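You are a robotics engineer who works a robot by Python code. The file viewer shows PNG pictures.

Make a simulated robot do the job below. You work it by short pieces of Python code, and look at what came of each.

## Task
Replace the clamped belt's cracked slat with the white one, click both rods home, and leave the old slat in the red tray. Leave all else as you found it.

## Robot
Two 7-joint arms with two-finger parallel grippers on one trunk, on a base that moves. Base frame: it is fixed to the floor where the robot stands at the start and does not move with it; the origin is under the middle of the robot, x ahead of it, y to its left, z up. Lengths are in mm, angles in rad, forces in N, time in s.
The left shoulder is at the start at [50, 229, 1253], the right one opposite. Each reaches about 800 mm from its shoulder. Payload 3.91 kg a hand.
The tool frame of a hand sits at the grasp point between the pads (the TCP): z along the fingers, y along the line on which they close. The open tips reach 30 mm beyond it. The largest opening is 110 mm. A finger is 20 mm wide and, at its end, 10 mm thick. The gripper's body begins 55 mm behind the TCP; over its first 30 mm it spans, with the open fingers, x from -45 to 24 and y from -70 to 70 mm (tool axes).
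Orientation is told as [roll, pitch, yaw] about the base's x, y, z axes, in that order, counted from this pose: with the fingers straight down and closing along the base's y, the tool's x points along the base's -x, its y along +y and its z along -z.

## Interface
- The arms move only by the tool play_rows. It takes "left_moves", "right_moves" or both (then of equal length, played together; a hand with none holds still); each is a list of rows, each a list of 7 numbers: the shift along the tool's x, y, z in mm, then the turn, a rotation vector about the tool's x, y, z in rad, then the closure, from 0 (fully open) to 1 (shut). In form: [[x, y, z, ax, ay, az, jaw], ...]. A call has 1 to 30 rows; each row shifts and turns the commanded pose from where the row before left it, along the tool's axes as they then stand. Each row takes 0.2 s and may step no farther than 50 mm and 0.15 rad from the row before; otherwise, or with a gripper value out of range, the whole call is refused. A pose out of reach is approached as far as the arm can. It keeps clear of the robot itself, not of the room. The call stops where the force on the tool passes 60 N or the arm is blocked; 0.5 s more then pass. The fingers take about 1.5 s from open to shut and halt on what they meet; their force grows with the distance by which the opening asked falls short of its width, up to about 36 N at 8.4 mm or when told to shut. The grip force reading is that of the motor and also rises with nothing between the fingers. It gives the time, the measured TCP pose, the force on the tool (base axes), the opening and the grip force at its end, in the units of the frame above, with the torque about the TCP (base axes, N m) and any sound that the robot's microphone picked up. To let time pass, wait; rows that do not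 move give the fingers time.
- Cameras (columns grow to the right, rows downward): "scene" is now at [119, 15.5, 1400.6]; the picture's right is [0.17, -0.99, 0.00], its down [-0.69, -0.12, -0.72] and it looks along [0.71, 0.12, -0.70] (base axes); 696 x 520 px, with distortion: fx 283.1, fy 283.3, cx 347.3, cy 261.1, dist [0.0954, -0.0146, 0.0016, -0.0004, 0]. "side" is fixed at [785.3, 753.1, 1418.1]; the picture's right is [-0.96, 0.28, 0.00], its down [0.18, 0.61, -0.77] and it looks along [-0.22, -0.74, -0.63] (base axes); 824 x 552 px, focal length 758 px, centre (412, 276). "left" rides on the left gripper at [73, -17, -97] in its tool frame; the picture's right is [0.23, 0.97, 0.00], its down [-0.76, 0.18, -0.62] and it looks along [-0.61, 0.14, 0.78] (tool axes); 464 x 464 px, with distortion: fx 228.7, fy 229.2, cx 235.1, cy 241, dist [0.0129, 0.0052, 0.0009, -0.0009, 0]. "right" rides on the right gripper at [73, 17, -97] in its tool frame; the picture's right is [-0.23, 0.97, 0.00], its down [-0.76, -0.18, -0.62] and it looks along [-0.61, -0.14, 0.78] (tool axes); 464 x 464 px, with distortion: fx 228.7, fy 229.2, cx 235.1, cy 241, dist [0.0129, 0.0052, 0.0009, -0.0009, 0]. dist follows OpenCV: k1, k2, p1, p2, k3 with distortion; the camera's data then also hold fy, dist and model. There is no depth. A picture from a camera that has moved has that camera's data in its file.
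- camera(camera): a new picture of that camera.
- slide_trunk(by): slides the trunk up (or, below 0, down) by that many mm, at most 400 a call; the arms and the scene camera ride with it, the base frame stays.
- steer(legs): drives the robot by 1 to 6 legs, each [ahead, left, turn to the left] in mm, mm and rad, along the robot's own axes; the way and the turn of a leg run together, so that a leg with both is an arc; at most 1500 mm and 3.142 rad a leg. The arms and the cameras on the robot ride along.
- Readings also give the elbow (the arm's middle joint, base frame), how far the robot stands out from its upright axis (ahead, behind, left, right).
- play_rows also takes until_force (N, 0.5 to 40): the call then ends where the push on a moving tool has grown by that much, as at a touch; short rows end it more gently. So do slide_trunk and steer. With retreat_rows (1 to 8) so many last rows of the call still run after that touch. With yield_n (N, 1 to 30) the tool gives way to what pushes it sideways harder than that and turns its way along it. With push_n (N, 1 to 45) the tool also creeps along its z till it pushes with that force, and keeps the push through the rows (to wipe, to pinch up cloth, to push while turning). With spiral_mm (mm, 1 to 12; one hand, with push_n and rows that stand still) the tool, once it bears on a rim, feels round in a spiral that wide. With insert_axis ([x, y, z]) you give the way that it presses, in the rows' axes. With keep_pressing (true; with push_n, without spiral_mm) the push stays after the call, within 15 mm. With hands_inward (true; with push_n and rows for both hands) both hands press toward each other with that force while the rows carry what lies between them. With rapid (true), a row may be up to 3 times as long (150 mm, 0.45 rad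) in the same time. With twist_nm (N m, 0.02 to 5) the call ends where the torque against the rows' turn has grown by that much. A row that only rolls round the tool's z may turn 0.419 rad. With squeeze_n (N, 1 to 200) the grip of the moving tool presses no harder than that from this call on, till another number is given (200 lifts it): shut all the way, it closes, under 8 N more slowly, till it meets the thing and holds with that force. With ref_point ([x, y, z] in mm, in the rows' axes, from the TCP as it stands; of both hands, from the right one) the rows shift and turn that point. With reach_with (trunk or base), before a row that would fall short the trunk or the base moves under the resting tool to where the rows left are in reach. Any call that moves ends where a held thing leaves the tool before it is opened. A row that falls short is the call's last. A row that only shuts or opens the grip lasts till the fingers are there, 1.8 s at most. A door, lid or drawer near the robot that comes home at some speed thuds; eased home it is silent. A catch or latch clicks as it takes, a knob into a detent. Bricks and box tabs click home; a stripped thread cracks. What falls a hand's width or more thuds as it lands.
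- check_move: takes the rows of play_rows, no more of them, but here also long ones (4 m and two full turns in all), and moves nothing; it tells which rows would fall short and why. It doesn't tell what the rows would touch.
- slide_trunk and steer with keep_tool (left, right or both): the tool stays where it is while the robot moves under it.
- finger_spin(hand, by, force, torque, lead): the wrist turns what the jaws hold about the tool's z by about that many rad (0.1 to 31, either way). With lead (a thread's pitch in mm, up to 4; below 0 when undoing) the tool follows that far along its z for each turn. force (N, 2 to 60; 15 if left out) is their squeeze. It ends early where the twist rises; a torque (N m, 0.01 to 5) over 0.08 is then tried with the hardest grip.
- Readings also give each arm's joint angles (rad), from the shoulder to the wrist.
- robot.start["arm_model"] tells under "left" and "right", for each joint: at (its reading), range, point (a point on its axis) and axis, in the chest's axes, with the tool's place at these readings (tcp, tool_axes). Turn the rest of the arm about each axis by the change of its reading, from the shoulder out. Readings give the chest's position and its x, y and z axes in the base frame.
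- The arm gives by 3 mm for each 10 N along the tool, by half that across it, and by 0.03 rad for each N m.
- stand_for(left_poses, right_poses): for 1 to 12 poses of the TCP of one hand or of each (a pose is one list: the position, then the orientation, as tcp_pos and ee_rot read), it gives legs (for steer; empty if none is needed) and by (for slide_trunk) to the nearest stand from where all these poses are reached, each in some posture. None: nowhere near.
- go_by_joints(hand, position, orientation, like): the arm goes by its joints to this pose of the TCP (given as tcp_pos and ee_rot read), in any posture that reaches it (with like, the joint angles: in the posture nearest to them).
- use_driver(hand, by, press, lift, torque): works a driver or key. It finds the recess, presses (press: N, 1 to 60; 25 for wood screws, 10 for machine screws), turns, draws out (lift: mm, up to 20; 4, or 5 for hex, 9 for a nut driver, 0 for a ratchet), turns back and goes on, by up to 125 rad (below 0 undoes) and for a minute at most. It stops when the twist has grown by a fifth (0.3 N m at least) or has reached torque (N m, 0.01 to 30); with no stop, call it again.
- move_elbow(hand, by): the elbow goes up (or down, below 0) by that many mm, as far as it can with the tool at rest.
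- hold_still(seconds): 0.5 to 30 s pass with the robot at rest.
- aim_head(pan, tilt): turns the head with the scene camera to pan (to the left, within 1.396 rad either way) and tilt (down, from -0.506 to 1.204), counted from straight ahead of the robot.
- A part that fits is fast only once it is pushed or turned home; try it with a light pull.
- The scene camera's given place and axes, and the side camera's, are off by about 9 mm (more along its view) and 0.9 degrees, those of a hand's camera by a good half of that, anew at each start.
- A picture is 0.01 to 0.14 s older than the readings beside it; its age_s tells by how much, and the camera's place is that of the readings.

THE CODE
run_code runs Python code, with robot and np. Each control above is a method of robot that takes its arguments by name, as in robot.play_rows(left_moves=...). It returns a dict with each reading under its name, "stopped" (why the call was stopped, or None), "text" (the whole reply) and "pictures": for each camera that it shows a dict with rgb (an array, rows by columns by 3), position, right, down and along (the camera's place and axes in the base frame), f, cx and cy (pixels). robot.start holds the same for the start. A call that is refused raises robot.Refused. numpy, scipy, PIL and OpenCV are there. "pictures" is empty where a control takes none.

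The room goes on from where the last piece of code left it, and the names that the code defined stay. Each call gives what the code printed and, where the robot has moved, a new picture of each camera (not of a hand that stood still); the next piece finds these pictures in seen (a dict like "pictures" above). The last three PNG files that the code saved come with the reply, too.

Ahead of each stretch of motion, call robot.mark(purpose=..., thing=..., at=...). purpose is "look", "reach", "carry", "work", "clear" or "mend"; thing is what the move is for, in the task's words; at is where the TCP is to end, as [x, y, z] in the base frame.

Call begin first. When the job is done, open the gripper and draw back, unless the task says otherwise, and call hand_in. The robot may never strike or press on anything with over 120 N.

Request:
begin()

```text
The code runs in /workdir/runs/start0.
clock: 0.0
left_tcp_pos: [498.0, 311.1, 1100.9]
left_ee_rot: [-0.001, 0.001, 0.001]
left_ft_force: [-0.5, -0.4, -0.5]
left_wrist_torque: [-0.03, 0.0, -0.01]
left_grip_width: 109.8
left_grip_force: 0.0
left_joint angles: [1.56, 0.951, -1.435, 1.578, -1.576, 1.698, -2.513]
left_elbow: [245.0, 468.3, 1255.7]
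right_tcp_pos: [346.2, -68.3, 998.8]
right_ee_rot: [0.001, -0.002, -0.002]
right_ft_force: [-0.5, 0.5, -0.2]
right_wrist_torque: [-0.02, -0.02, 0.01]
right_grip_width: 109.9
right_grip_force: 0.0
right_joint angles: [2.011, 0.302, -2.258, 2.08, 1.726, -0.909, 1.578]
right_elbow: [328.9, -307.4, 1371.5]
trunk travel left (down, up): [-473.0, 30.0]
robot x, y, heading: [1.3, 1.4, 0.002]
stands out: [547.0, 295.0, 534.0, 373.0]
chest position: [0.2, -0.2, 1253.3]
chest axes: [[1.0, 0.0, 0.0], [0.0, 1.0, 0.0], [0.0, 0.0, 1.0]]
head pan, tilt: [0.171, 0.773]
at 0 s; pictures: scene, right, left, side
```

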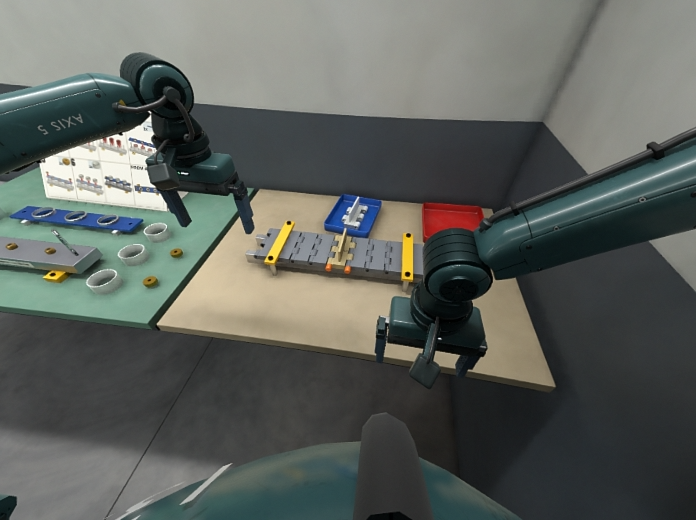

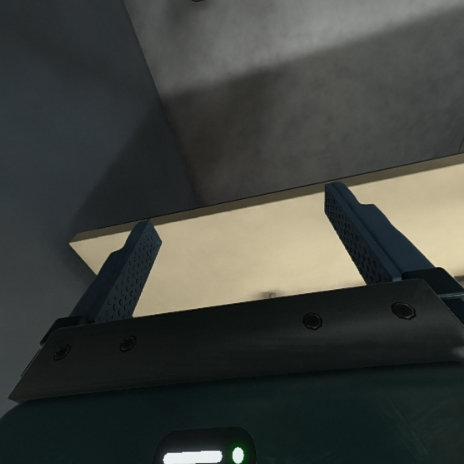

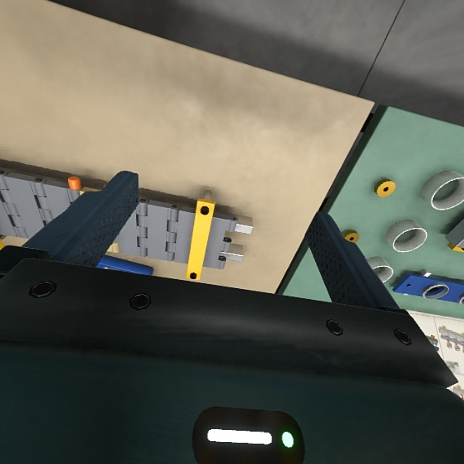

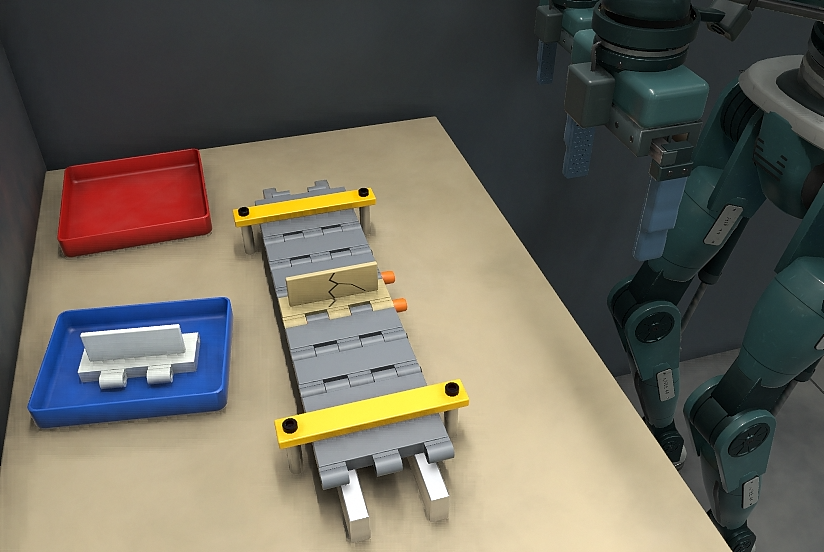

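```python
import cv2, json
from PIL import Image
S=robot.start
print(S.keys())
P=S['pictures']
for k,v in P.items():
    print(k,{a:(b if a!='rgb' else b.shape) for a,b in v.items()})
def crop(p,x0,y0,x1,y1,s,name):
    im=p['rgb'][y0:y1,x0:x1]
    im=cv2.resize(im,None,fx=s,fy=s,interpolation=cv2.INTER_CUBIC)
    Image.fromarray(im).save(name)
crop(P['side'],220,170,480,400,4,'a.png')
crop(P['side'],20,280,250,440,5,'b.png')
crop(P['scene'],235,180,495,310,5,'c.png')
print(S['arm_model'])
```

```text
dict_keys(['stopped', 'text', 'clock', 'left_tcp_pos', 'left_ee_rot', 'left_ft_force', 'left_wrist_torque', 'left_grip_width', 'left_grip_force', 'left_joint angles', 'left_elbow', 'right_tcp_pos', 'right_ee_rot', 'right_ft_force', 'right_wrist_torque', 'right_grip_width', 'right_grip_force', 'right_joint angles', 'right_elbow', 'trunk travel left (down, up)', 'robot x, y, heading', 'stands out', 'chest position', 'chest axes', 'head pan, tilt', 'pictures', 'arm_model'])
scene {'position': array([ 119. ,   15.5, 1400.6]), 'right': array([ 0.1697, -0.9855,  0.    ]), 'down': array([-0.6882, -0.1185, -0.7157]), 'along': array([ 0.7054,  0.1215, -0.6984]), 'f': 283.1, 'cx': 347.3, 'cy': 261.1, 'fy': 283.3, 'dist': array([ 0.0954, -0.0146,  0.0016, -0.0004,  0.    ]), 'model': 'radial', 'age_s': 0.048, 'rgb': (520, 696, 3)}
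right {'position': array([ 273.8,  -51. , 1094.8]), 'right': array([ 2.279e-01,  9.737e-01, -6.000e-04]), 'down': array([ 0.7607, -0.1778,  0.6243]), 'along': array([ 0.6078, -0.1427, -0.7812]), 'f': 228.7, 'cx': 235.1, 'cy': 241.0, 'fy': 229.2, 'dist': array([ 0.0129,  0.0052,  0.0009, -0.0009,  0.    ]), 'model': 'radial', 'age_s': 0.024, 'rgb': (464, 464, 3)}
left {'position': array([ 425.1,  294.4, 1199.2]), 'right': array([-2.271e-01,  9.739e-01,  6.000e-04]), 'down': array([0.7618, 0.1771, 0.623 ]), 'along': array([ 0.6067,  0.1419, -0.7822]), 'f': 228.7, 'cx': 235.1, 'cy': 241.0, 'fy': 229.2, 'dist': array([ 0.0129,  0.0052,  0.0009, -0.0009,  0.    ]), 'model': 'radial', 'age_s': 0.034, 'rgb': (464, 464, 3)}
side {'position': array([ 785.3,  753.1, 1418.1]), 'right': array([-0.9598,  0.2808,  0.    ]), 'down': array([ 0.1775,  0.6068, -0.7748]), 'along': array([-0.2176, -0.7436, -0.6322]), 'f': 758.3, 'cx': 412.0, 'cy': 276.0, 'age_s': 0.076, 'rgb': (552, 824, 3)}
{'left': {'at': [1.5605, 0.95051, -1.43518, 1.57865, -1.57568, 1.69803, -2.51293], 'range': [[-1.15192, 2.96706], [-0.40143, 2.56563], [-2.56563, 2.56563], [0.03491, 2.51327], [-2.86234, 2.86234], [-2.00713, 2.00713], [-3.00197, 3.00197]], 'point': [[50.0, 164.6, 0.0], [50.0, 229.0, 0.0], [104.1, 304.7, -0.6], [246.3, 469.7, 0.7], [335.2, 430.0, 12.8], [499.0, 311.2, 38.7], [499.0, 311.2, -16.3]], 'axis': [[0.0, -1.0, 0.0], [0.0102, 0.0, 0.9999], [-0.5812, -0.8137, 0.0059], [0.0999, -0.0786, -0.9919], [-0.803, 0.5822, -0.127], [0.587, 0.8096, -0.0001], [0.0001, 0.0001, 1.0]], 'slides': [False, False, False, False, False, False, False], 'tcp': [499.0, 311.2, -151.3], 'tool_axes': [[-1.0, -0.0013, 0.0001], [-0.0013, 1.0, -0.0001], [-0.0001, -0.0001, -1.0]]}, 'right': {'at': [2.01097, 0.30247, -2.25863, 2.08043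, 1.72526, -0.90914, 1.5776], 'range': [[-1.15192, 2.96706], [-0.40143, 2.56563], [-2.56563, 2.56563], [0.03491, 2.51327], [-2.86234, 2.86234], [-2.00713, 2.00713], [-3.00197, 3.00197]], 'point': [[50.0, -164.6, 0.0], [50.0, -229.0, 0.0], [130.3, -256.7, 37.8], [327.3, -306.6, 116.6], [346.7, -228.8, 60.0], [346.0, -67.9, -65.3], [346.1, -67.8, -120.3]], 'axis': [[0.0, -1.0, 0.0], [0.4261, 0.0, -0.9047], [0.8636, -0.2978, 0.4067], [-0.1581, 0.6061, 0.7795], [-0.0035, 0.7891, -0.6143], [1.0, 0.0054, 0.0012], [0.0012, 0.0003, -1.0]], 'slides': [False, False, False, False, False, False, False], 'tcp': [346.2, -67.8, -255.3], 'tool_axes': [[-1.0, 0.0015, -0.0012], [0.0015, 1.0, 0.0003], [0.0012, 0.0003, -1.0]]}}
at 0 s; pictures: a.png, b.png, c.png
```

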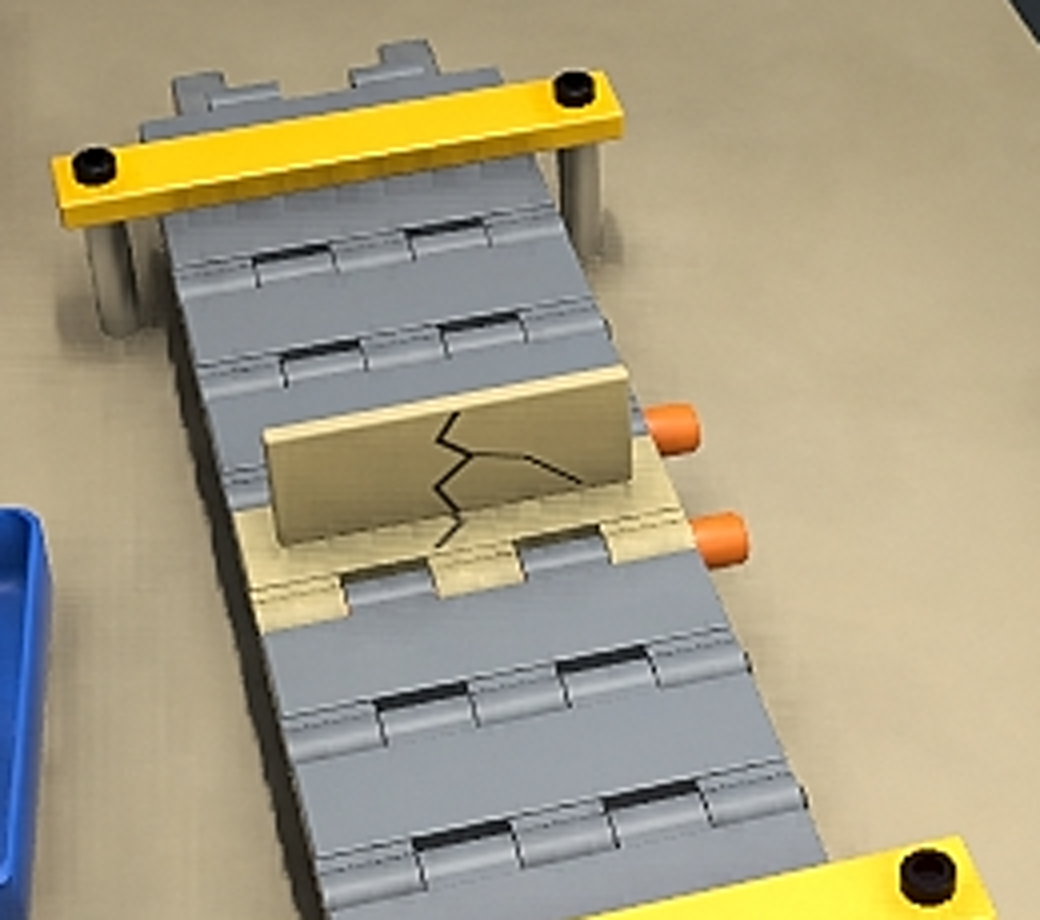

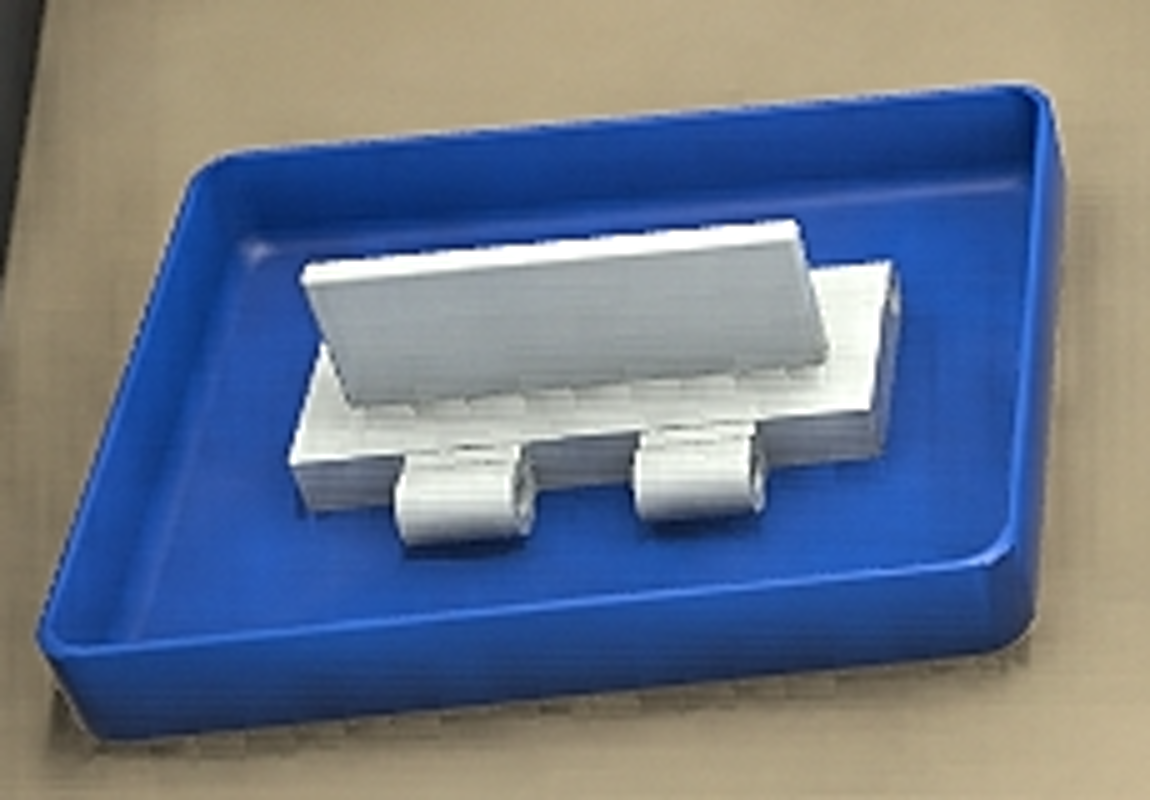

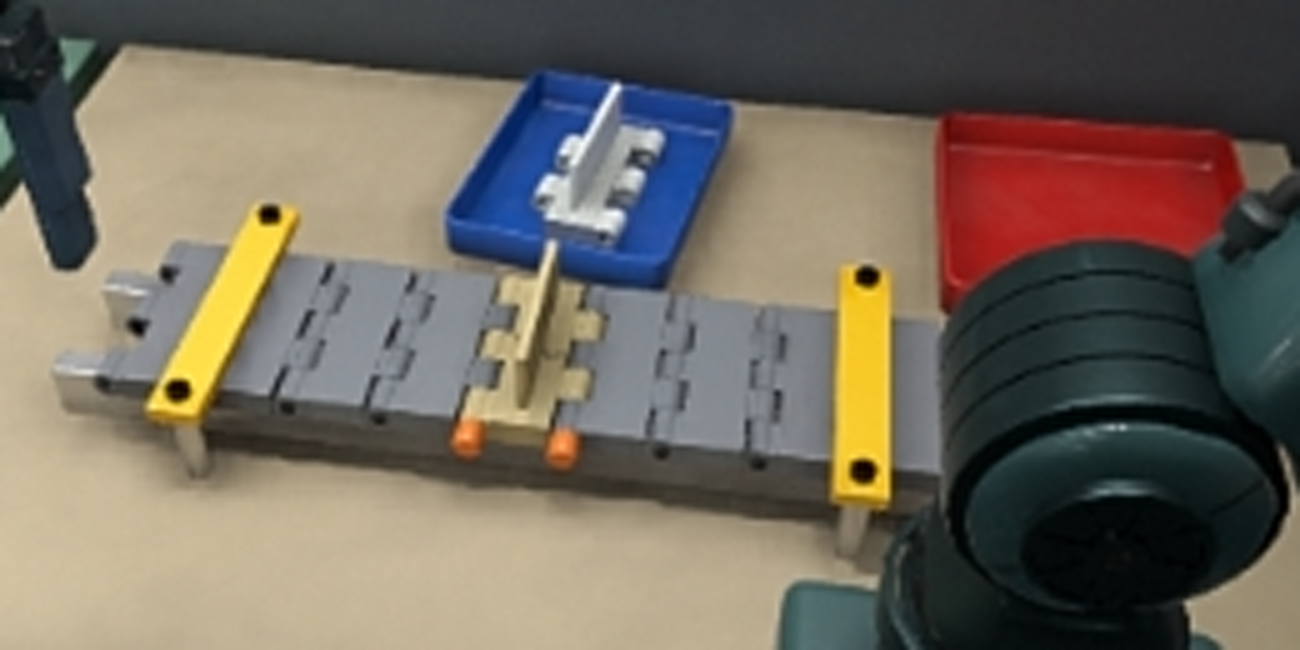

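```python
from scipy.spatial.transform import Rotation as Rot
from scipy.optimize import least_squares
np.set_printoptions(precision=2,suppress=True,linewidth=160)
def KD(p):
    K=np.array([[p['f'],0,p['cx']],[0,p.get('fy',p['f']),p['cy']],[0,0,1.]])
    D=np.array(p.get('dist',np.zeros(5)),float)
    return K,D
def Rc(p):
    R=np.array([p['right'],p['down'],p['along']],float).T
    u,s,vt=np.linalg.svd(R); return u@vt
def ray(p,uv):
    K,D=KD(p)
    n=cv2.undistortPoints(np.array([[uv]],float),K,D)[0,0]
    d=Rc(p)@np.array([n[0],n[1],1]); return np.array(p['position'],float),d/np.linalg.norm(d)
def proj(p,X):
    K,D=KD(p); X=np.atleast_2d(np.array(X,float))
    Y=(X-p['position'])@Rc(p)
    return cv2.projectPoints(Y,np.zeros(3),np.zeros(3),K,D)[0][:,0,:]
def tri(obs):
    A=np.zeros((3,3));b=np.zeros(3);rs=[]
    for p,uv in obs:
        o,d=ray(p,uv);M=np.eye(3)-np.outer(d,d);A+=M;b+=M@o;rs.append((o,M))
    X=np.linalg.solve(A,b)
    return X,np.array([np.linalg.norm(M@(X-o)) for o,M in rs])
def onz(p,uv,z):
    o,d=ray(p,uv);return o+d*(z-o[2])/d[2]
def avg(cam,n=6):
    ps=[robot.camera(camera=cam)['pictures'][cam] for i in range(n)]
    p=dict(ps[-1]);p['rgb']=np.mean([q['rgb'] for q in ps],0).round().astype(np.uint8);return p
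def zoom(p,x0,y0,x1,y1,s,name,pts=None,step=10,gain=1.0):
    im=np.clip(p['rgb'][y0:y1,x0:x1]*gain,0,255).astype(np.uint8)
    im=cv2.resize(im,None,fx=s,fy=s,interpolation=cv2.INTER_CUBIC).copy()
    for x in range(-(-x0//step)*step,x1,step):
        X=int((x-x0+.5)*s);cv2.line(im,(X,0),(X,8),(0,255,0),1);cv2.putText(im,str(x),(X-12,20),0,.35,(0,255,0),1)
    for y in range(-(-y0//step)*step,y1,step):
        Y=int((y-y0+.5)*s);cv2.line(im,(0,Y),(8,Y),(0,255,0),1);cv2.putText(im,str(y),(10,Y+4),0,.35,(0,255,0),1)
    if pts is not None:
        for u,v in pts:
            cv2.drawMarker(im,(int(round((u-x0+.5)*s-.5)),int(round((v-y0+.5)*s-.5))),(255,0,255),cv2.MARKER_CROSS,9,1)
    Image.fromarray(im).save(name)
r=robot.camera(camera='side');print(r['text'])
A={c:avg(c) for c in ['scene','side','left']}
zoom(A['left'],0,150,270,300,4,'a.png')
zoom(A['side'],260,360,480,552,5,'b.png')
zoom(A['scene'],300,185,400,290,10,'c.png')
```

```text
taken
at 0 s; pictures: a.png, b.png, c.png
```

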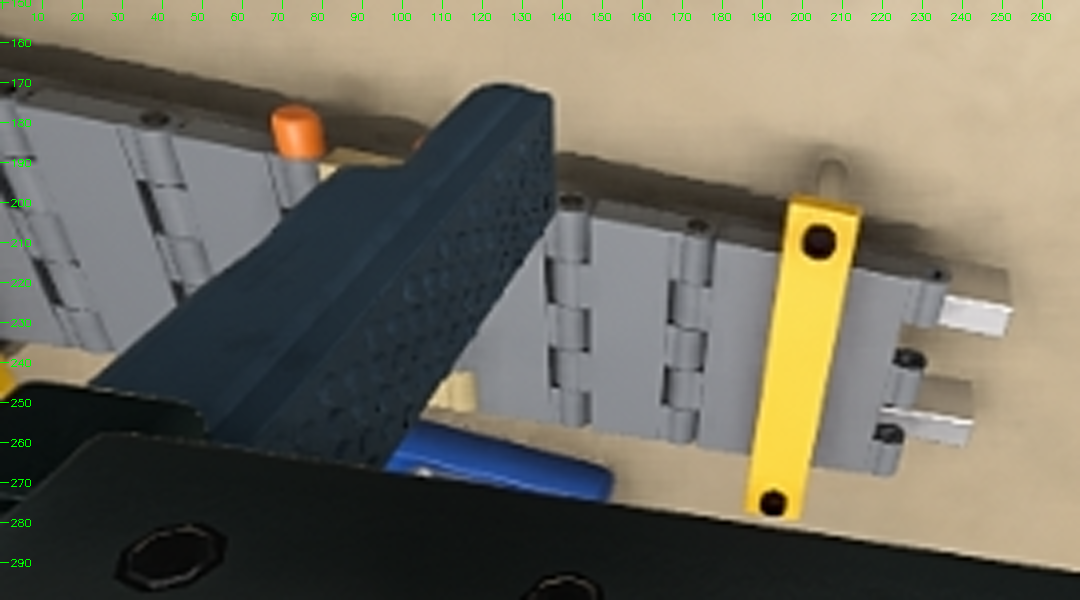

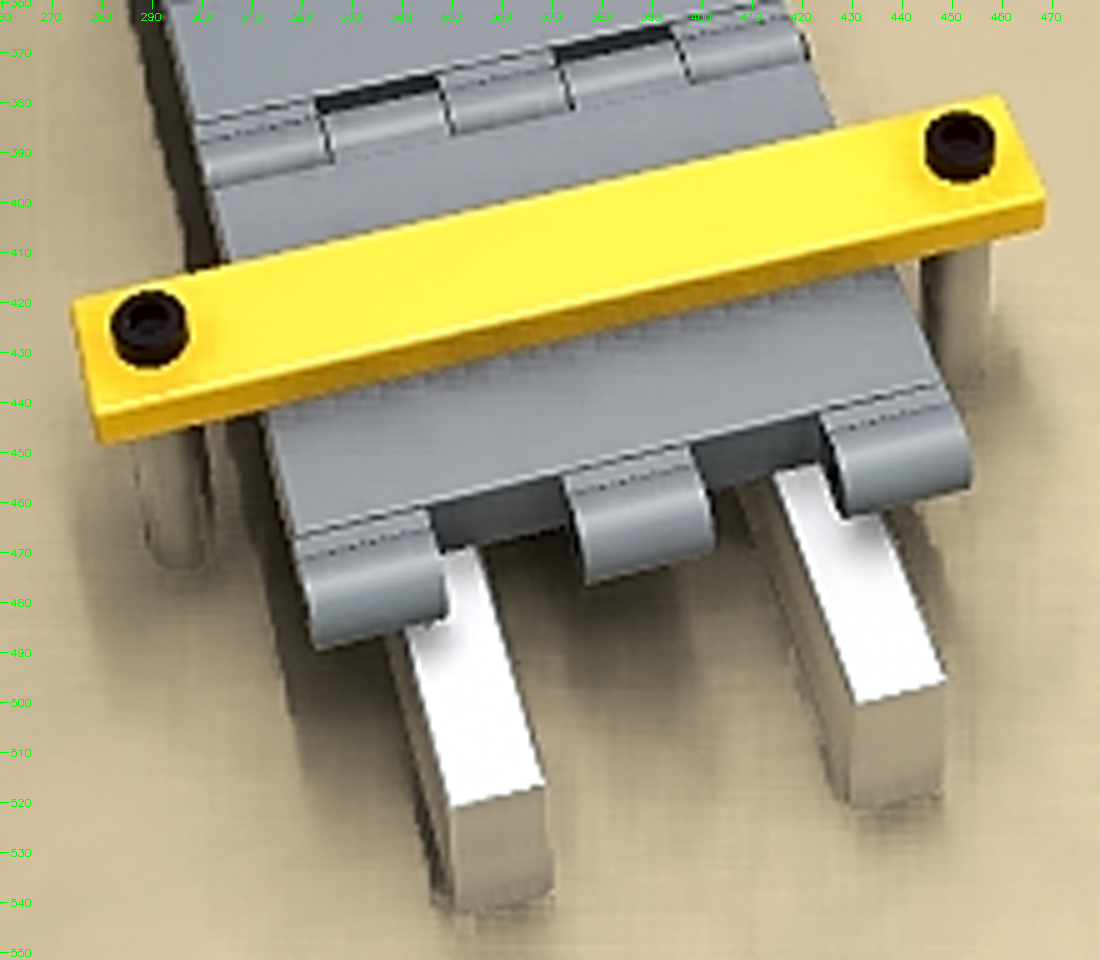

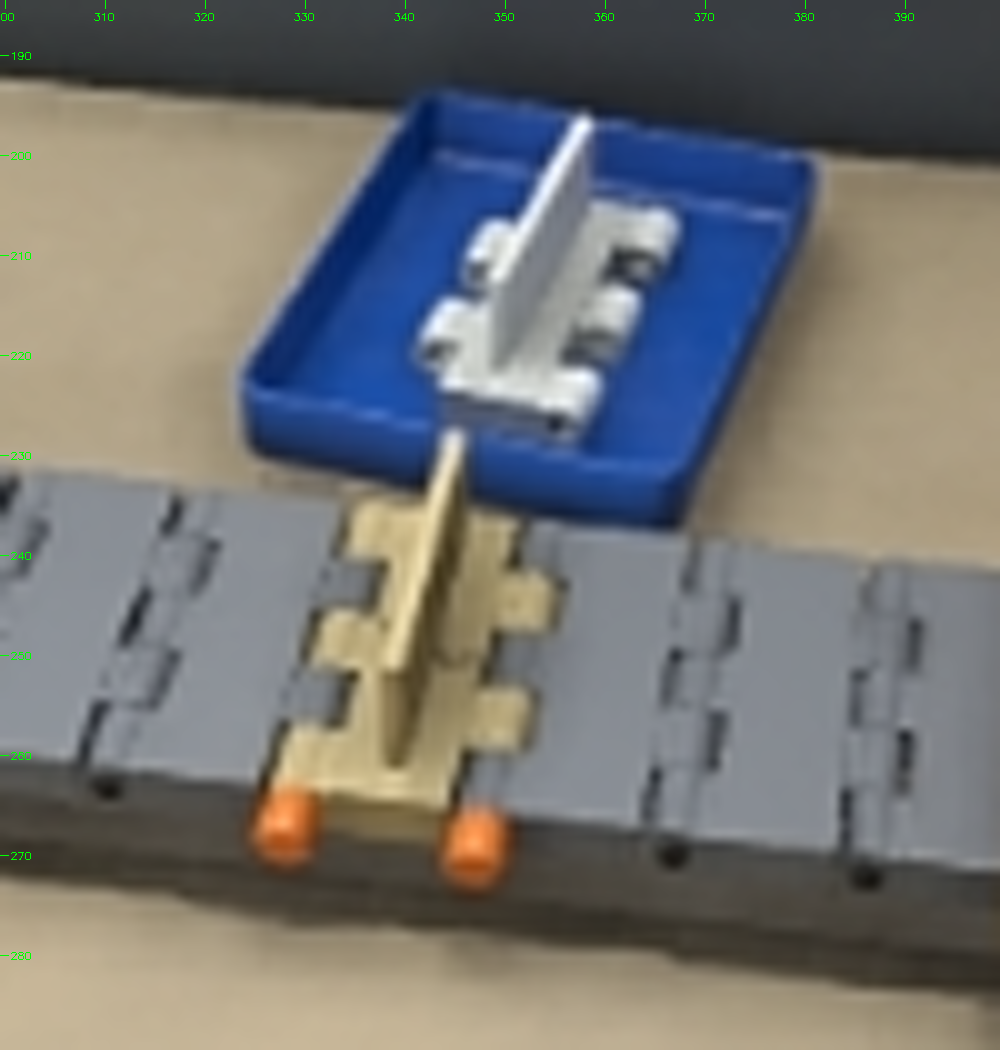

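```python
sc,sd,lf=A['scene'],A['side'],A['left']
def z2(x0,y0,s): return lambda X,Y:(x0+(X+.5)/s-.5,y0+(Y+.5)/s-.5)
a0=z2(220,170,4);b0=z2(20,280,5);c0=z2(235,180,5)
a1=z2(0,150,4);b1=z2(260,360,5);c1=z2(300,185,10)
F={
'boltLN':{'scene':c0(178,388),'side':b1(960,140),'left':a1(819,242)},
'boltLF':{'scene':c0(269,213),'side':b1(149,321),'left':a1(773,503)},
'boltRN':{'scene':c0(862,470),'side':a0(574,86)},
'boltRF':{'scene':c0(867,275),'side':a0(94,162)},
'headL':{'scene':c1(286,827),'side':a0(721,539)},
'headR':{'scene':c1(476,847),'side':a0(673,430),'left':a1(298,132)},
'finN':{'scene':c1(396,668),'side':a0(625,371)},
'finF':{'scene':c1(456,428),'side':a0(265,436)},
'wfinN':{'scene':c1(497,280),'side':b0(795,230)},
'wfinF':{'scene':c1(585,115),'side':b0(304,272)},
'railN':{'side':b1(945,679),'left':a1(1012,309),'scene':c0(54,369)},
'tabNR':{'scene':(555,386),'side':(436,117)},
'blueNL':{'scene':c1(245,388),'side':b0(1000,560)},
'blueNR':{'scene':c1(685,470),'side':b0(1045,90)},
'blueFL':{'scene':c1(420,92),'side':b0(48,648)},
'blueFR':{'scene':c1(818,158),'side':b0(205,165)},
'redFL':{'scene':c0(940,116),'side':(58,242)},
'redFR':{'scene':c0(1232,134),'side':(65,168)},
}
C={'scene':sc,'side':sd,'left':lf}
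X={}
for k,o in F.items():
    X[k],e=tri([(C[c],uv) for c,uv in o.items()]);print(k,X[k],e)
```

```text
boltLN [613.6  297.49 891.55] [5.61 3.29 7.67]
boltLF [765.43 297.9  891.55] [6.4  3.43 8.44]
boltRN [615.57 -47.96 891.12] [0.27 0.27]
boltRF [767.46 -47.05 892.01] [0.19 0.19]
headL [623.24 153.03 870.8 ] [0.33 0.33]
headR [622.62  99.62 872.62] [2.97 4.06 6.16]
finN [642.46 126.71 913.67] [0.07 0.07]
finF [740.13 128.8  915.64] [0.39 0.39]
wfinN [855.31 136.32 885.65] [0.43 0.43]
wfinF [951.51 122.62 887.51] [0.96 0.96]
railN [647.24 387.54 859.7 ] [3.49 8.35 5.64]
tabNR [ 426.58 -335.43  826.62] [1.9 1.9]
blueNL [825.09 212.23 856.5 ] [0.19 0.19]
blueNR [803.28  70.12 857.71] [2.07 2.07]
blueFL [1001.46  188.37  860.93] [0.02 0.02]
blueFR [983.62  44.82 858.3 ] [1.66 1.66]
redFL [995.17 -96.39 856.24] [0.84 0.84]
redFR [ 998.46 -283.68  856.31] [2.57 2.57]
at 0 s; pictures: none, as the robot has not moved
```

```python
for uv in [(212,218),(199,150),(58,242),(65,168)]: print(onz(sd,uv,857))
for uv in [(436,117),(724,551),(47,171)]: print('tab',onz(sd,uv,830))
for uv in [(555,386),(158,324),(259,189)]: print('tab',onz(sc,uv,830))
Lp=[[620,153,885,0,0,0],[485,153,885,0,0,0]]
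Rp=[[620,100,885,0,0,0],[515,100,885,0,0,0],[690,127,915,0,0,0],[690,127,990,0,0,0],[890,-170,880,0,0,1.57],[903,129,885,0,0,3.0],[903,129,960,0,0,3.0]]
print(robot.stand_for(left_poses=Lp,right_poses=Rp))
print(robot.stand_for(right_poses=Rp[-2:]))
print(robot.stand_for(left_poses=Rp[-2:]))
print(robot.stand_for(left_poses=Lp,right_poses=Rp[:4]))
zoom(sd,520,0,824,552,2,'a.png',step=50,gain=1.8)
```

```text
[806.83 -93.1  857.  ]
[ 810.39 -275.88  857.  ]
[994.26 -93.88 857.  ]
[ 996.39 -277.47  857.  ]
tab [ 428.28 -326.01  830.  ]
tab [432.32 490.33 830.  ]
tab [1031.56 -325.53  830.  ]
tab [ 426.48 -335.1   830.  ]
tab [421.11 504.44 830.  ]
tab [1027.96  515.37  830.  ]
{'stopped': None, 'text': 'legs: None\nby: None', 'legs': None, 'by': None, 'pictures': {}}
{'stopped': None, 'text': 'legs: [[225.0, 0.0, 0.0], [0.0, 0.0, 1.571]]\nby: -100.0', 'legs': [[225.0, 0.0, 0.0], [0.0, 0.0, 1.571]], 'by': -100.0, 'pictures': {}}
{'stopped': None, 'text': 'legs: [[225.0, 0.0, 0.0], [0.0, 0.0, -1.571]]\nby: -100.0', 'legs': [[225.0, 0.0, 0.0], [0.0, 0.0, -1.571]], 'by': -100.0, 'pictures': {}}
{'stopped': None, 'text': 'legs: [[225.0, 150.0, 0.0]]\nby: -100.0', 'legs': [[225.0, 150.0, 0.0]], 'by': -100.0, 'pictures': {}}
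at 0 s; pictures: scene, side, a.png
```

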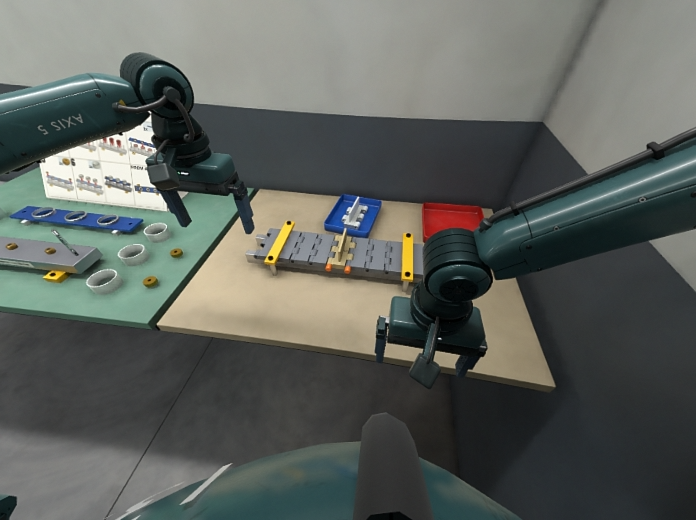

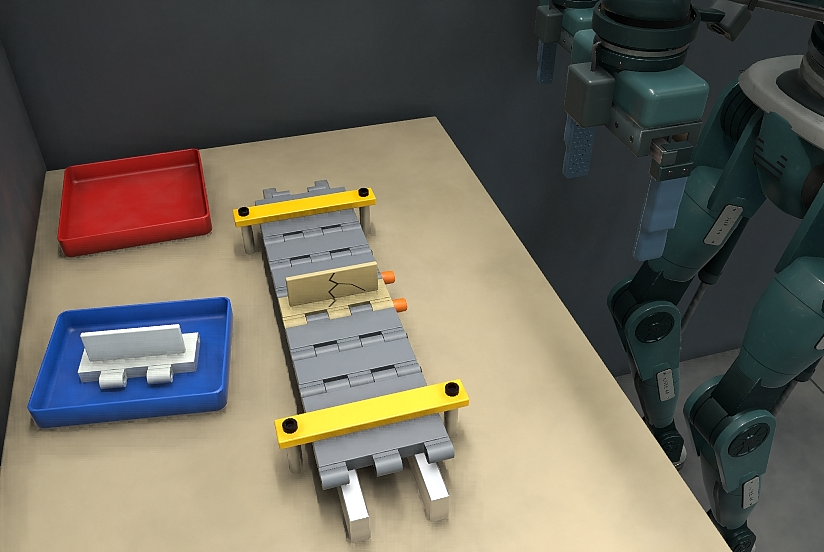

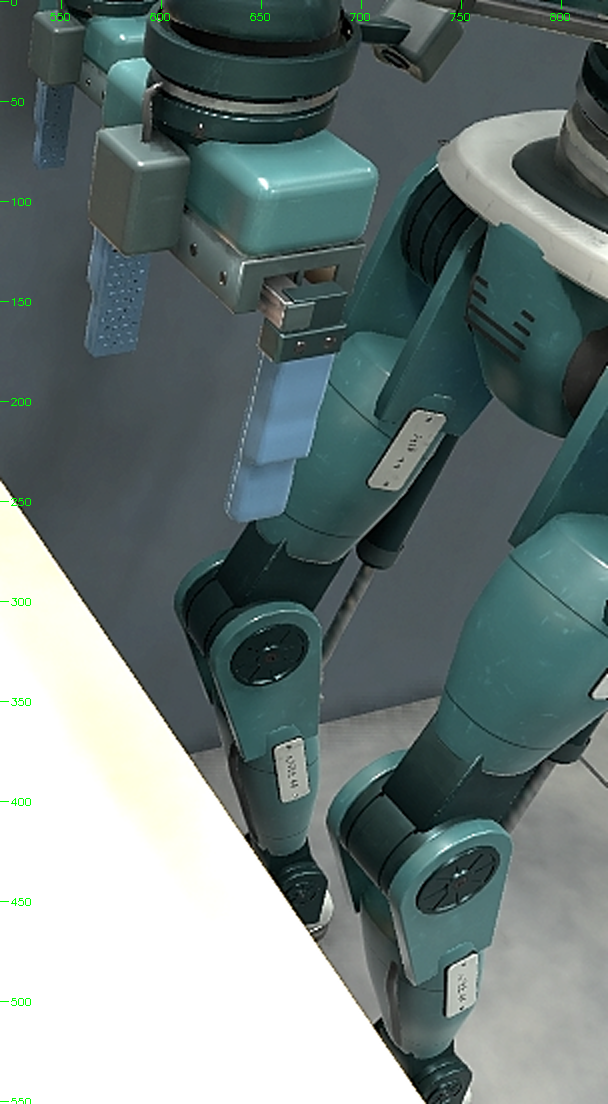

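```python
R0=np.diag([-1.,1,-1])
def Rrpy(e): return Rot.from_euler('xyz',e).as_matrix()@R0
def rpy(R): return Rot.from_matrix(R@R0.T).as_euler('xyz')
Rz=lambda a:Rot.from_euler('z',a).as_matrix()
Ry=lambda a:Rot.from_euler('y',a).as_matrix()
Rx=lambda a:Rot.from_euler('x',a).as_matrix()
def row(p0,Ra,p1,Rb,j):
    return list(map(float,Ra.T@(np.array(p1,float)-p0)))+list(map(float,Rot.from_matrix(Ra.T@Rb).as_rotvec()))+[float(j)]
def rows_of(p,R,path):
    out=[];p=np.array(p,float)
    for q,Q,j in path:
        out.append(row(p,R,q,Q,j));p=np.array(q,float);R=Q
    return out
def oracle(hand,poses,b,th,dz):
    T=Rz(-th)
    path=[(T@(np.array(p[:3],float)-[b[0],b[1],dz]),T@Rrpy(p[3:]),0.7) for p in poses]
    rws=rows_of(S[hand+'_tcp_pos'],Rrpy(S[hand+'_ee_rot']),path)
    return robot.check_move(**{hand+'_moves':rws})
# pitch>0: fingers point back (-x) at yaw 0
t=0.3
print(Rrpy([0,t,0])[:,2])
Lp=[[620,153,950,0,0,0],[620,153,885,0,0,0],[550,153,885,0,0,0],[480,153,885,0,0,0],[480,320,900,0,0,0]]
def RP(t,sg): return [[620,100,950,0,0,0],[620,100,885,0,0,0],[515,100,885,0,0,0],[540,100,960,0,0,0],[695,127,970,0,t,0],[695,127,915,0,t,0],[695,127,985,0,t,0],[780,-30,985,0,t,sg*1.57],[885,-170,950,0,t,sg*3.1],[885,-170,885,0,t,sg*3.1],[885,-170,950,0,t,sg*3.1],[895,130,950,0,t,3.0],[895,130,885,0,t,3.0],[895,130,960,0,t,3.0],[790,127,985,0,t,sg*1.57],[695,127,985,0,t,0],[695,127,915,0,t,0]]
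for b,th,dz in [((215,130),0.3,-80),((215,100),0.4,-80)]:
    print(b,th,dz)
    print('L',oracle('left',Lp,b,th,dz)['text'])
    for sg in (1,-1):
        print('R',sg,oracle('right',RP(t,sg),b,th,dz)['text'])
```

```text
[-0.3   0.   -0.96]
(215, 130) 0.3 -80
L left hand would fall short: row 1, 2, 3, 4, 5 (row 1: the arm would meet the other arm; short by 95.0 mm and 0.07 rad; another posture of the arm reaches the last pose; with reach_with the robot looks for a place from which the rows are in reach)
R 1 every row is in reach
R -1 right hand would fall short: row 9, 10, 11, 12, 13, 14, 15 (row 9: joint 3, 7 at its end (1 is at the shoulder); short by 69.0 mm and 0.611 rad; another posture of the arm reaches the last pose; with reach_with the robot looks for a place from which the rows are in reach)
(215, 100) 0.4 -80
L left hand would fall short: row 1, 2, 3, 4, 5 (row 1: the arm would meet the other arm; short by 105.0 mm and 0.087 rad; another posture of the arm reaches the last pose; with reach_with the robot looks for a place from which the rows are in reach)
R 1 every row is in reach
R -1 right hand would fall short: row 12, 13, 14, 15, 16, 17 (row 12: the arm would meet the robot's body; short by 77.0 mm and 0.035 rad; another posture of the arm reaches the last pose; with reach_with the robot looks for a place from which the rows are in reach)
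at 0 s; pictures: scene, side
```

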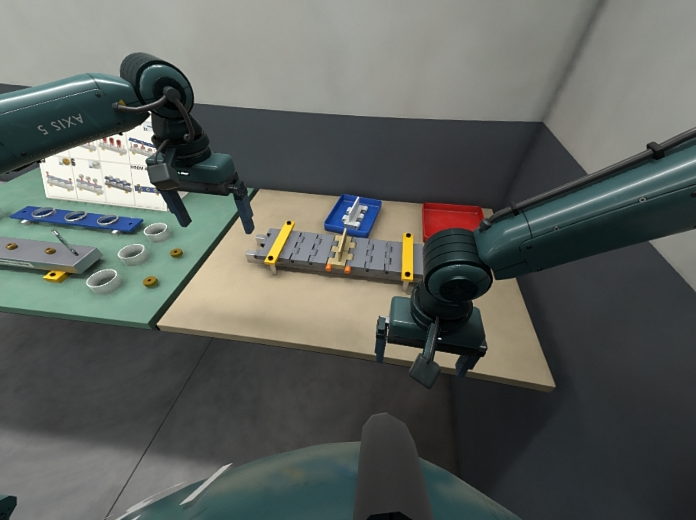

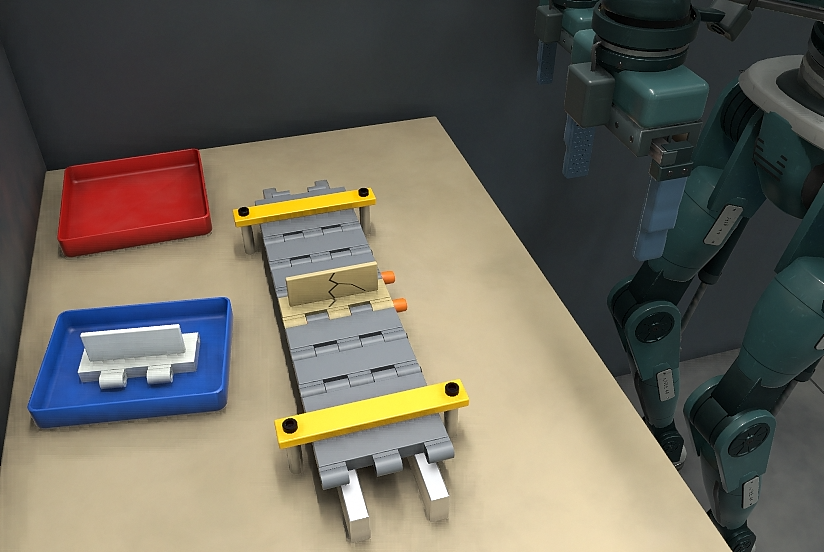

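```python
def oracle2(seq,b,th,dz):
    T=Rz(-th);kw={}
    for i,hand in enumerate(['left','right']):
        path=[(T@(np.array(p[i][:3],float)-[b[0],b[1],dz]),T@Rrpy(p[i][3:]),0.7) for p in seq]
        kw[hand+'_moves']=rows_of(S[hand+'_tcp_pos'],Rrpy(S[hand+'_ee_rot']),path)
    return robot.check_move(**kw)['text']
def SEQ(t):
    Lw=[600,420,1000,0,0,0];Lo=[480,153,882,0,0,0];Rw=[690,-60,985,0,t,0]
    s=[(Lw,[620,100,950,0,0,0]),(Lw,[620,100,882,0,0,0]),(Lw,[518,100,882,0,0,0]),(Lw,[520,100,960,0,0,0]),
       ([620,153,950,0,0,0],Rw),([620,153,882,0,0,0],Rw),(Lo,Rw)]
    s+=[(Lo,p) for p in RP(t,1)[4:]]
    return s
for b,th,dz in [((215,130),0.3,0),((200,130),0.3,0),((200,110),0.4,0),((215,90),0.35,0),((190,120),0.35,0),((180,110),0.45,0),((225,150),0.15,0)]:
    print(b,th,dz,oracle2(SEQ(0.3),b,th,dz))
t=.3
print(robot.stand_for(left_poses=[[620,153,885,0,0,0],[480,153,885,0,0,0]],right_poses=[[695,127,915,0,t,0],[885,-170,885,0,t,3.1],[895,130,885,0,t,3.0]])['text'])
print(robot.stand_for(right_poses=[[895,130,885,0,t,3.0]])['text'])
def ony(p,uv,y):
    o,d=ray(p,uv);return o+d*(y-o[1])/d[1]
for n,uv,y in [('rknee',(610,300),-150),('lknee',(686,405),130),('rthigh',(685,185),-150),('lthigh',(760,285),130),('pelvis',(740,80),-80),('rhip',(712,95),-190)]:
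    print(n,ony(sd,uv,y))
```

```text
(215, 130) 0.3 0 every row is in reach
(200, 130) 0.3 0 every row is in reach
(200, 110) 0.4 0 every row is in reach
(215, 90) 0.35 0 every row is in reach
(190, 120) 0.35 0 every row is in reach
(180, 110) 0.45 0 every row is in reach
(225, 150) 0.15 0 every row is in reach
legs: [[225.0, 0.0, 0.0], [0.0, 0.0, 0.524]]
by: -100.0
legs: [[225.0, 150.0, 0.0], [0.0, 0.0, 0.524]]
by: -100.0
rknee [ 143.7  -150.    507.18]
lknee [167.69 130.   534.76]
rthigh [  47.49 -150.    737.34]
lthigh [112.58 130.   760.28]
pelvis [ 59.56 -80.   956.16]
rhip [   9.27 -190.    875.47]
at 0 s; pictures: scene, side
```

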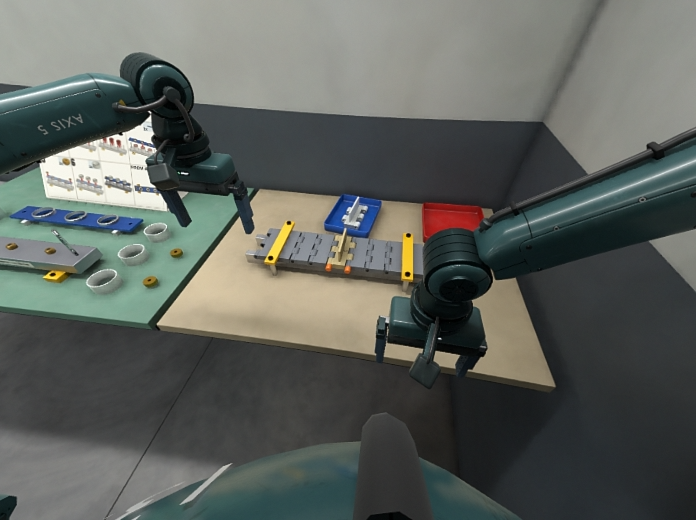

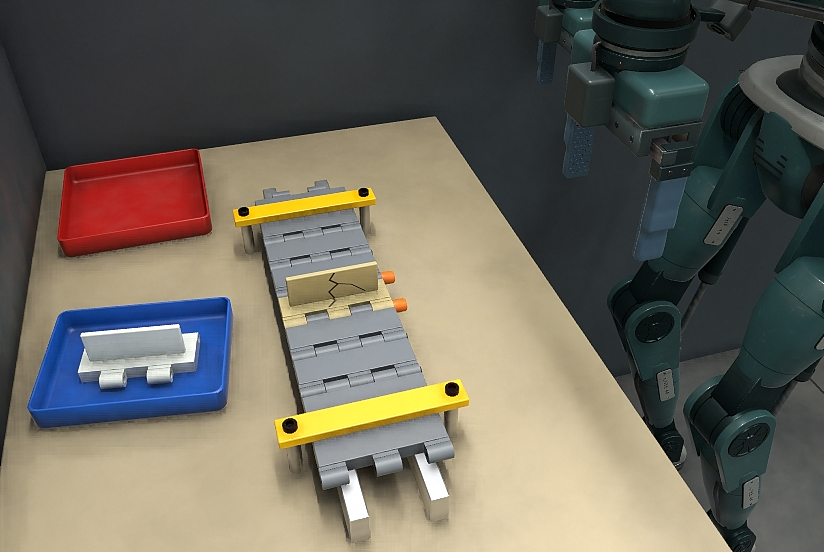

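```python
robot.mark(purpose='reach',thing='right rod of the cracked slat',at=[558,160,999])
r=robot.steer(legs=[[226,67,0.35]]);print(r['text'])
B={c:avg(c) for c in ['scene','side','left','right']}
r1=r
```

```text
clock: 2.0
left_tcp_pos: [572.9, 563.1, 1101.9]
left_ee_rot: [0.001, 0.001, 0.341]
left_ft_force: [-0.3, 0.1, -0.1]
left_wrist_torque: [-0.04, 0.0, 0.04]
left_grip_width: 109.8
left_grip_force: 0.1
left_joint angles: [1.56, 0.951, -1.435, 1.58, -1.576, 1.698, -2.513]
left_elbow: [282.9, 628.3, 1250.7]
right_tcp_pos: [555.2, 155.4, 998.9]
right_ee_rot: [0.0, -0.002, 0.342]
right_ft_force: [-0.3, 0.4, 0.8]
right_wrist_torque: [0.0, 0.01, -0.03]
right_grip_width: 109.9
right_grip_force: 0.1
right_joint angles: [2.011, 0.302, -2.258, 2.08, 1.724, -0.909, 1.578]
right_elbow: [617.7, -76.8, 1368.6]
trunk travel left (down, up): [-473.0, 30.0]
robot x, y, heading: [208.9, 100.5, 0.339]
stands out: [547.0, 295.0, 535.0, 372.0]
chest position: [207.0, 104.7, 1253.8]
chest axes: [[0.9423, 0.3349, -0.0006], [-0.3349, 0.9423, -0.0004], [0.0005, 0.0006, 1.0]]
head pan, tilt: [0.171, 0.773]
at 2 s; pictures: scene, right, left, side
```

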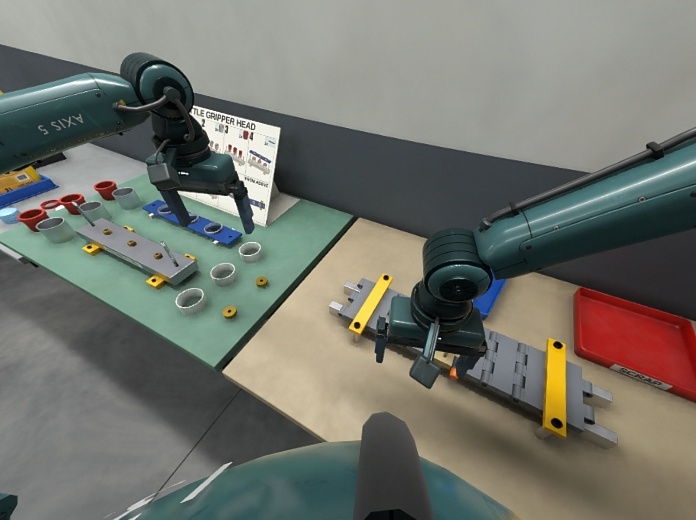

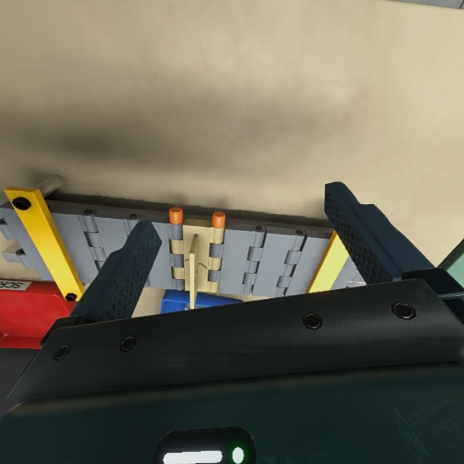

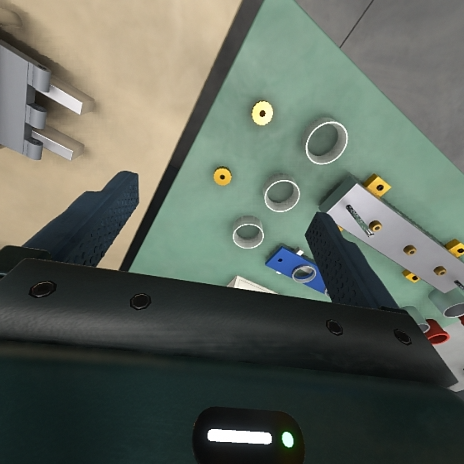

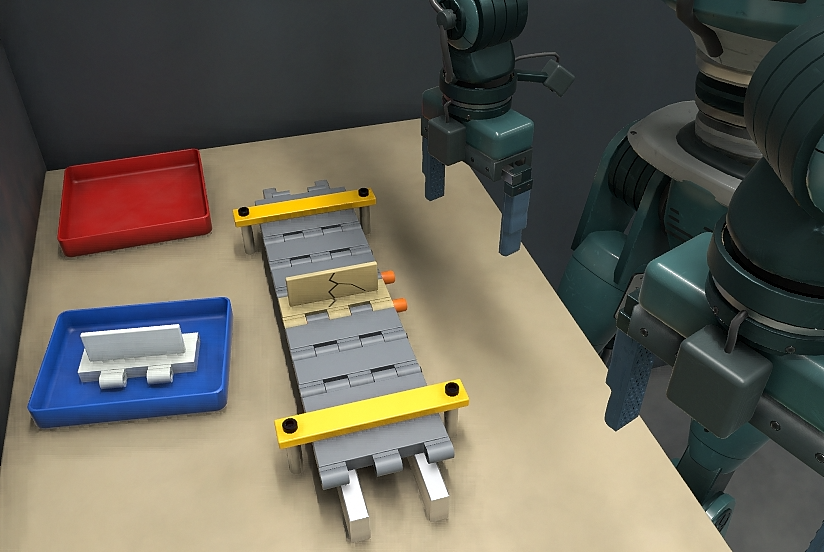

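```python
def tips(r,h,w=None):
    p=np.array(r[h+'_tcp_pos']);R=Rrpy(r[h+'_ee_rot']);w=r[h+'_grip_width'] if w is None else w
    return np.array([p+R@np.array([x,s*(w/2+t),30]) for s in(-1,1) for x in(-10,10) for t in (0,10)])
zoom(B['right'],0,170,360,320,3,'a.png',pts=list(proj(B['right'],[X[k] for k in ['boltRN','boltRF','headL','headR','finN','finF']]))+list(proj(B['right'],tips(r1,'right'))),gain=1.3)
zoom(B['side'],370,140,550,330,5,'b.png',pts=proj(B['side'],tips(r1,'right')))
zoom(B['right'],150,195,270,315,8,'c.png')
```

```text
at 2 s; pictures: a.png, b.png, c.png
```

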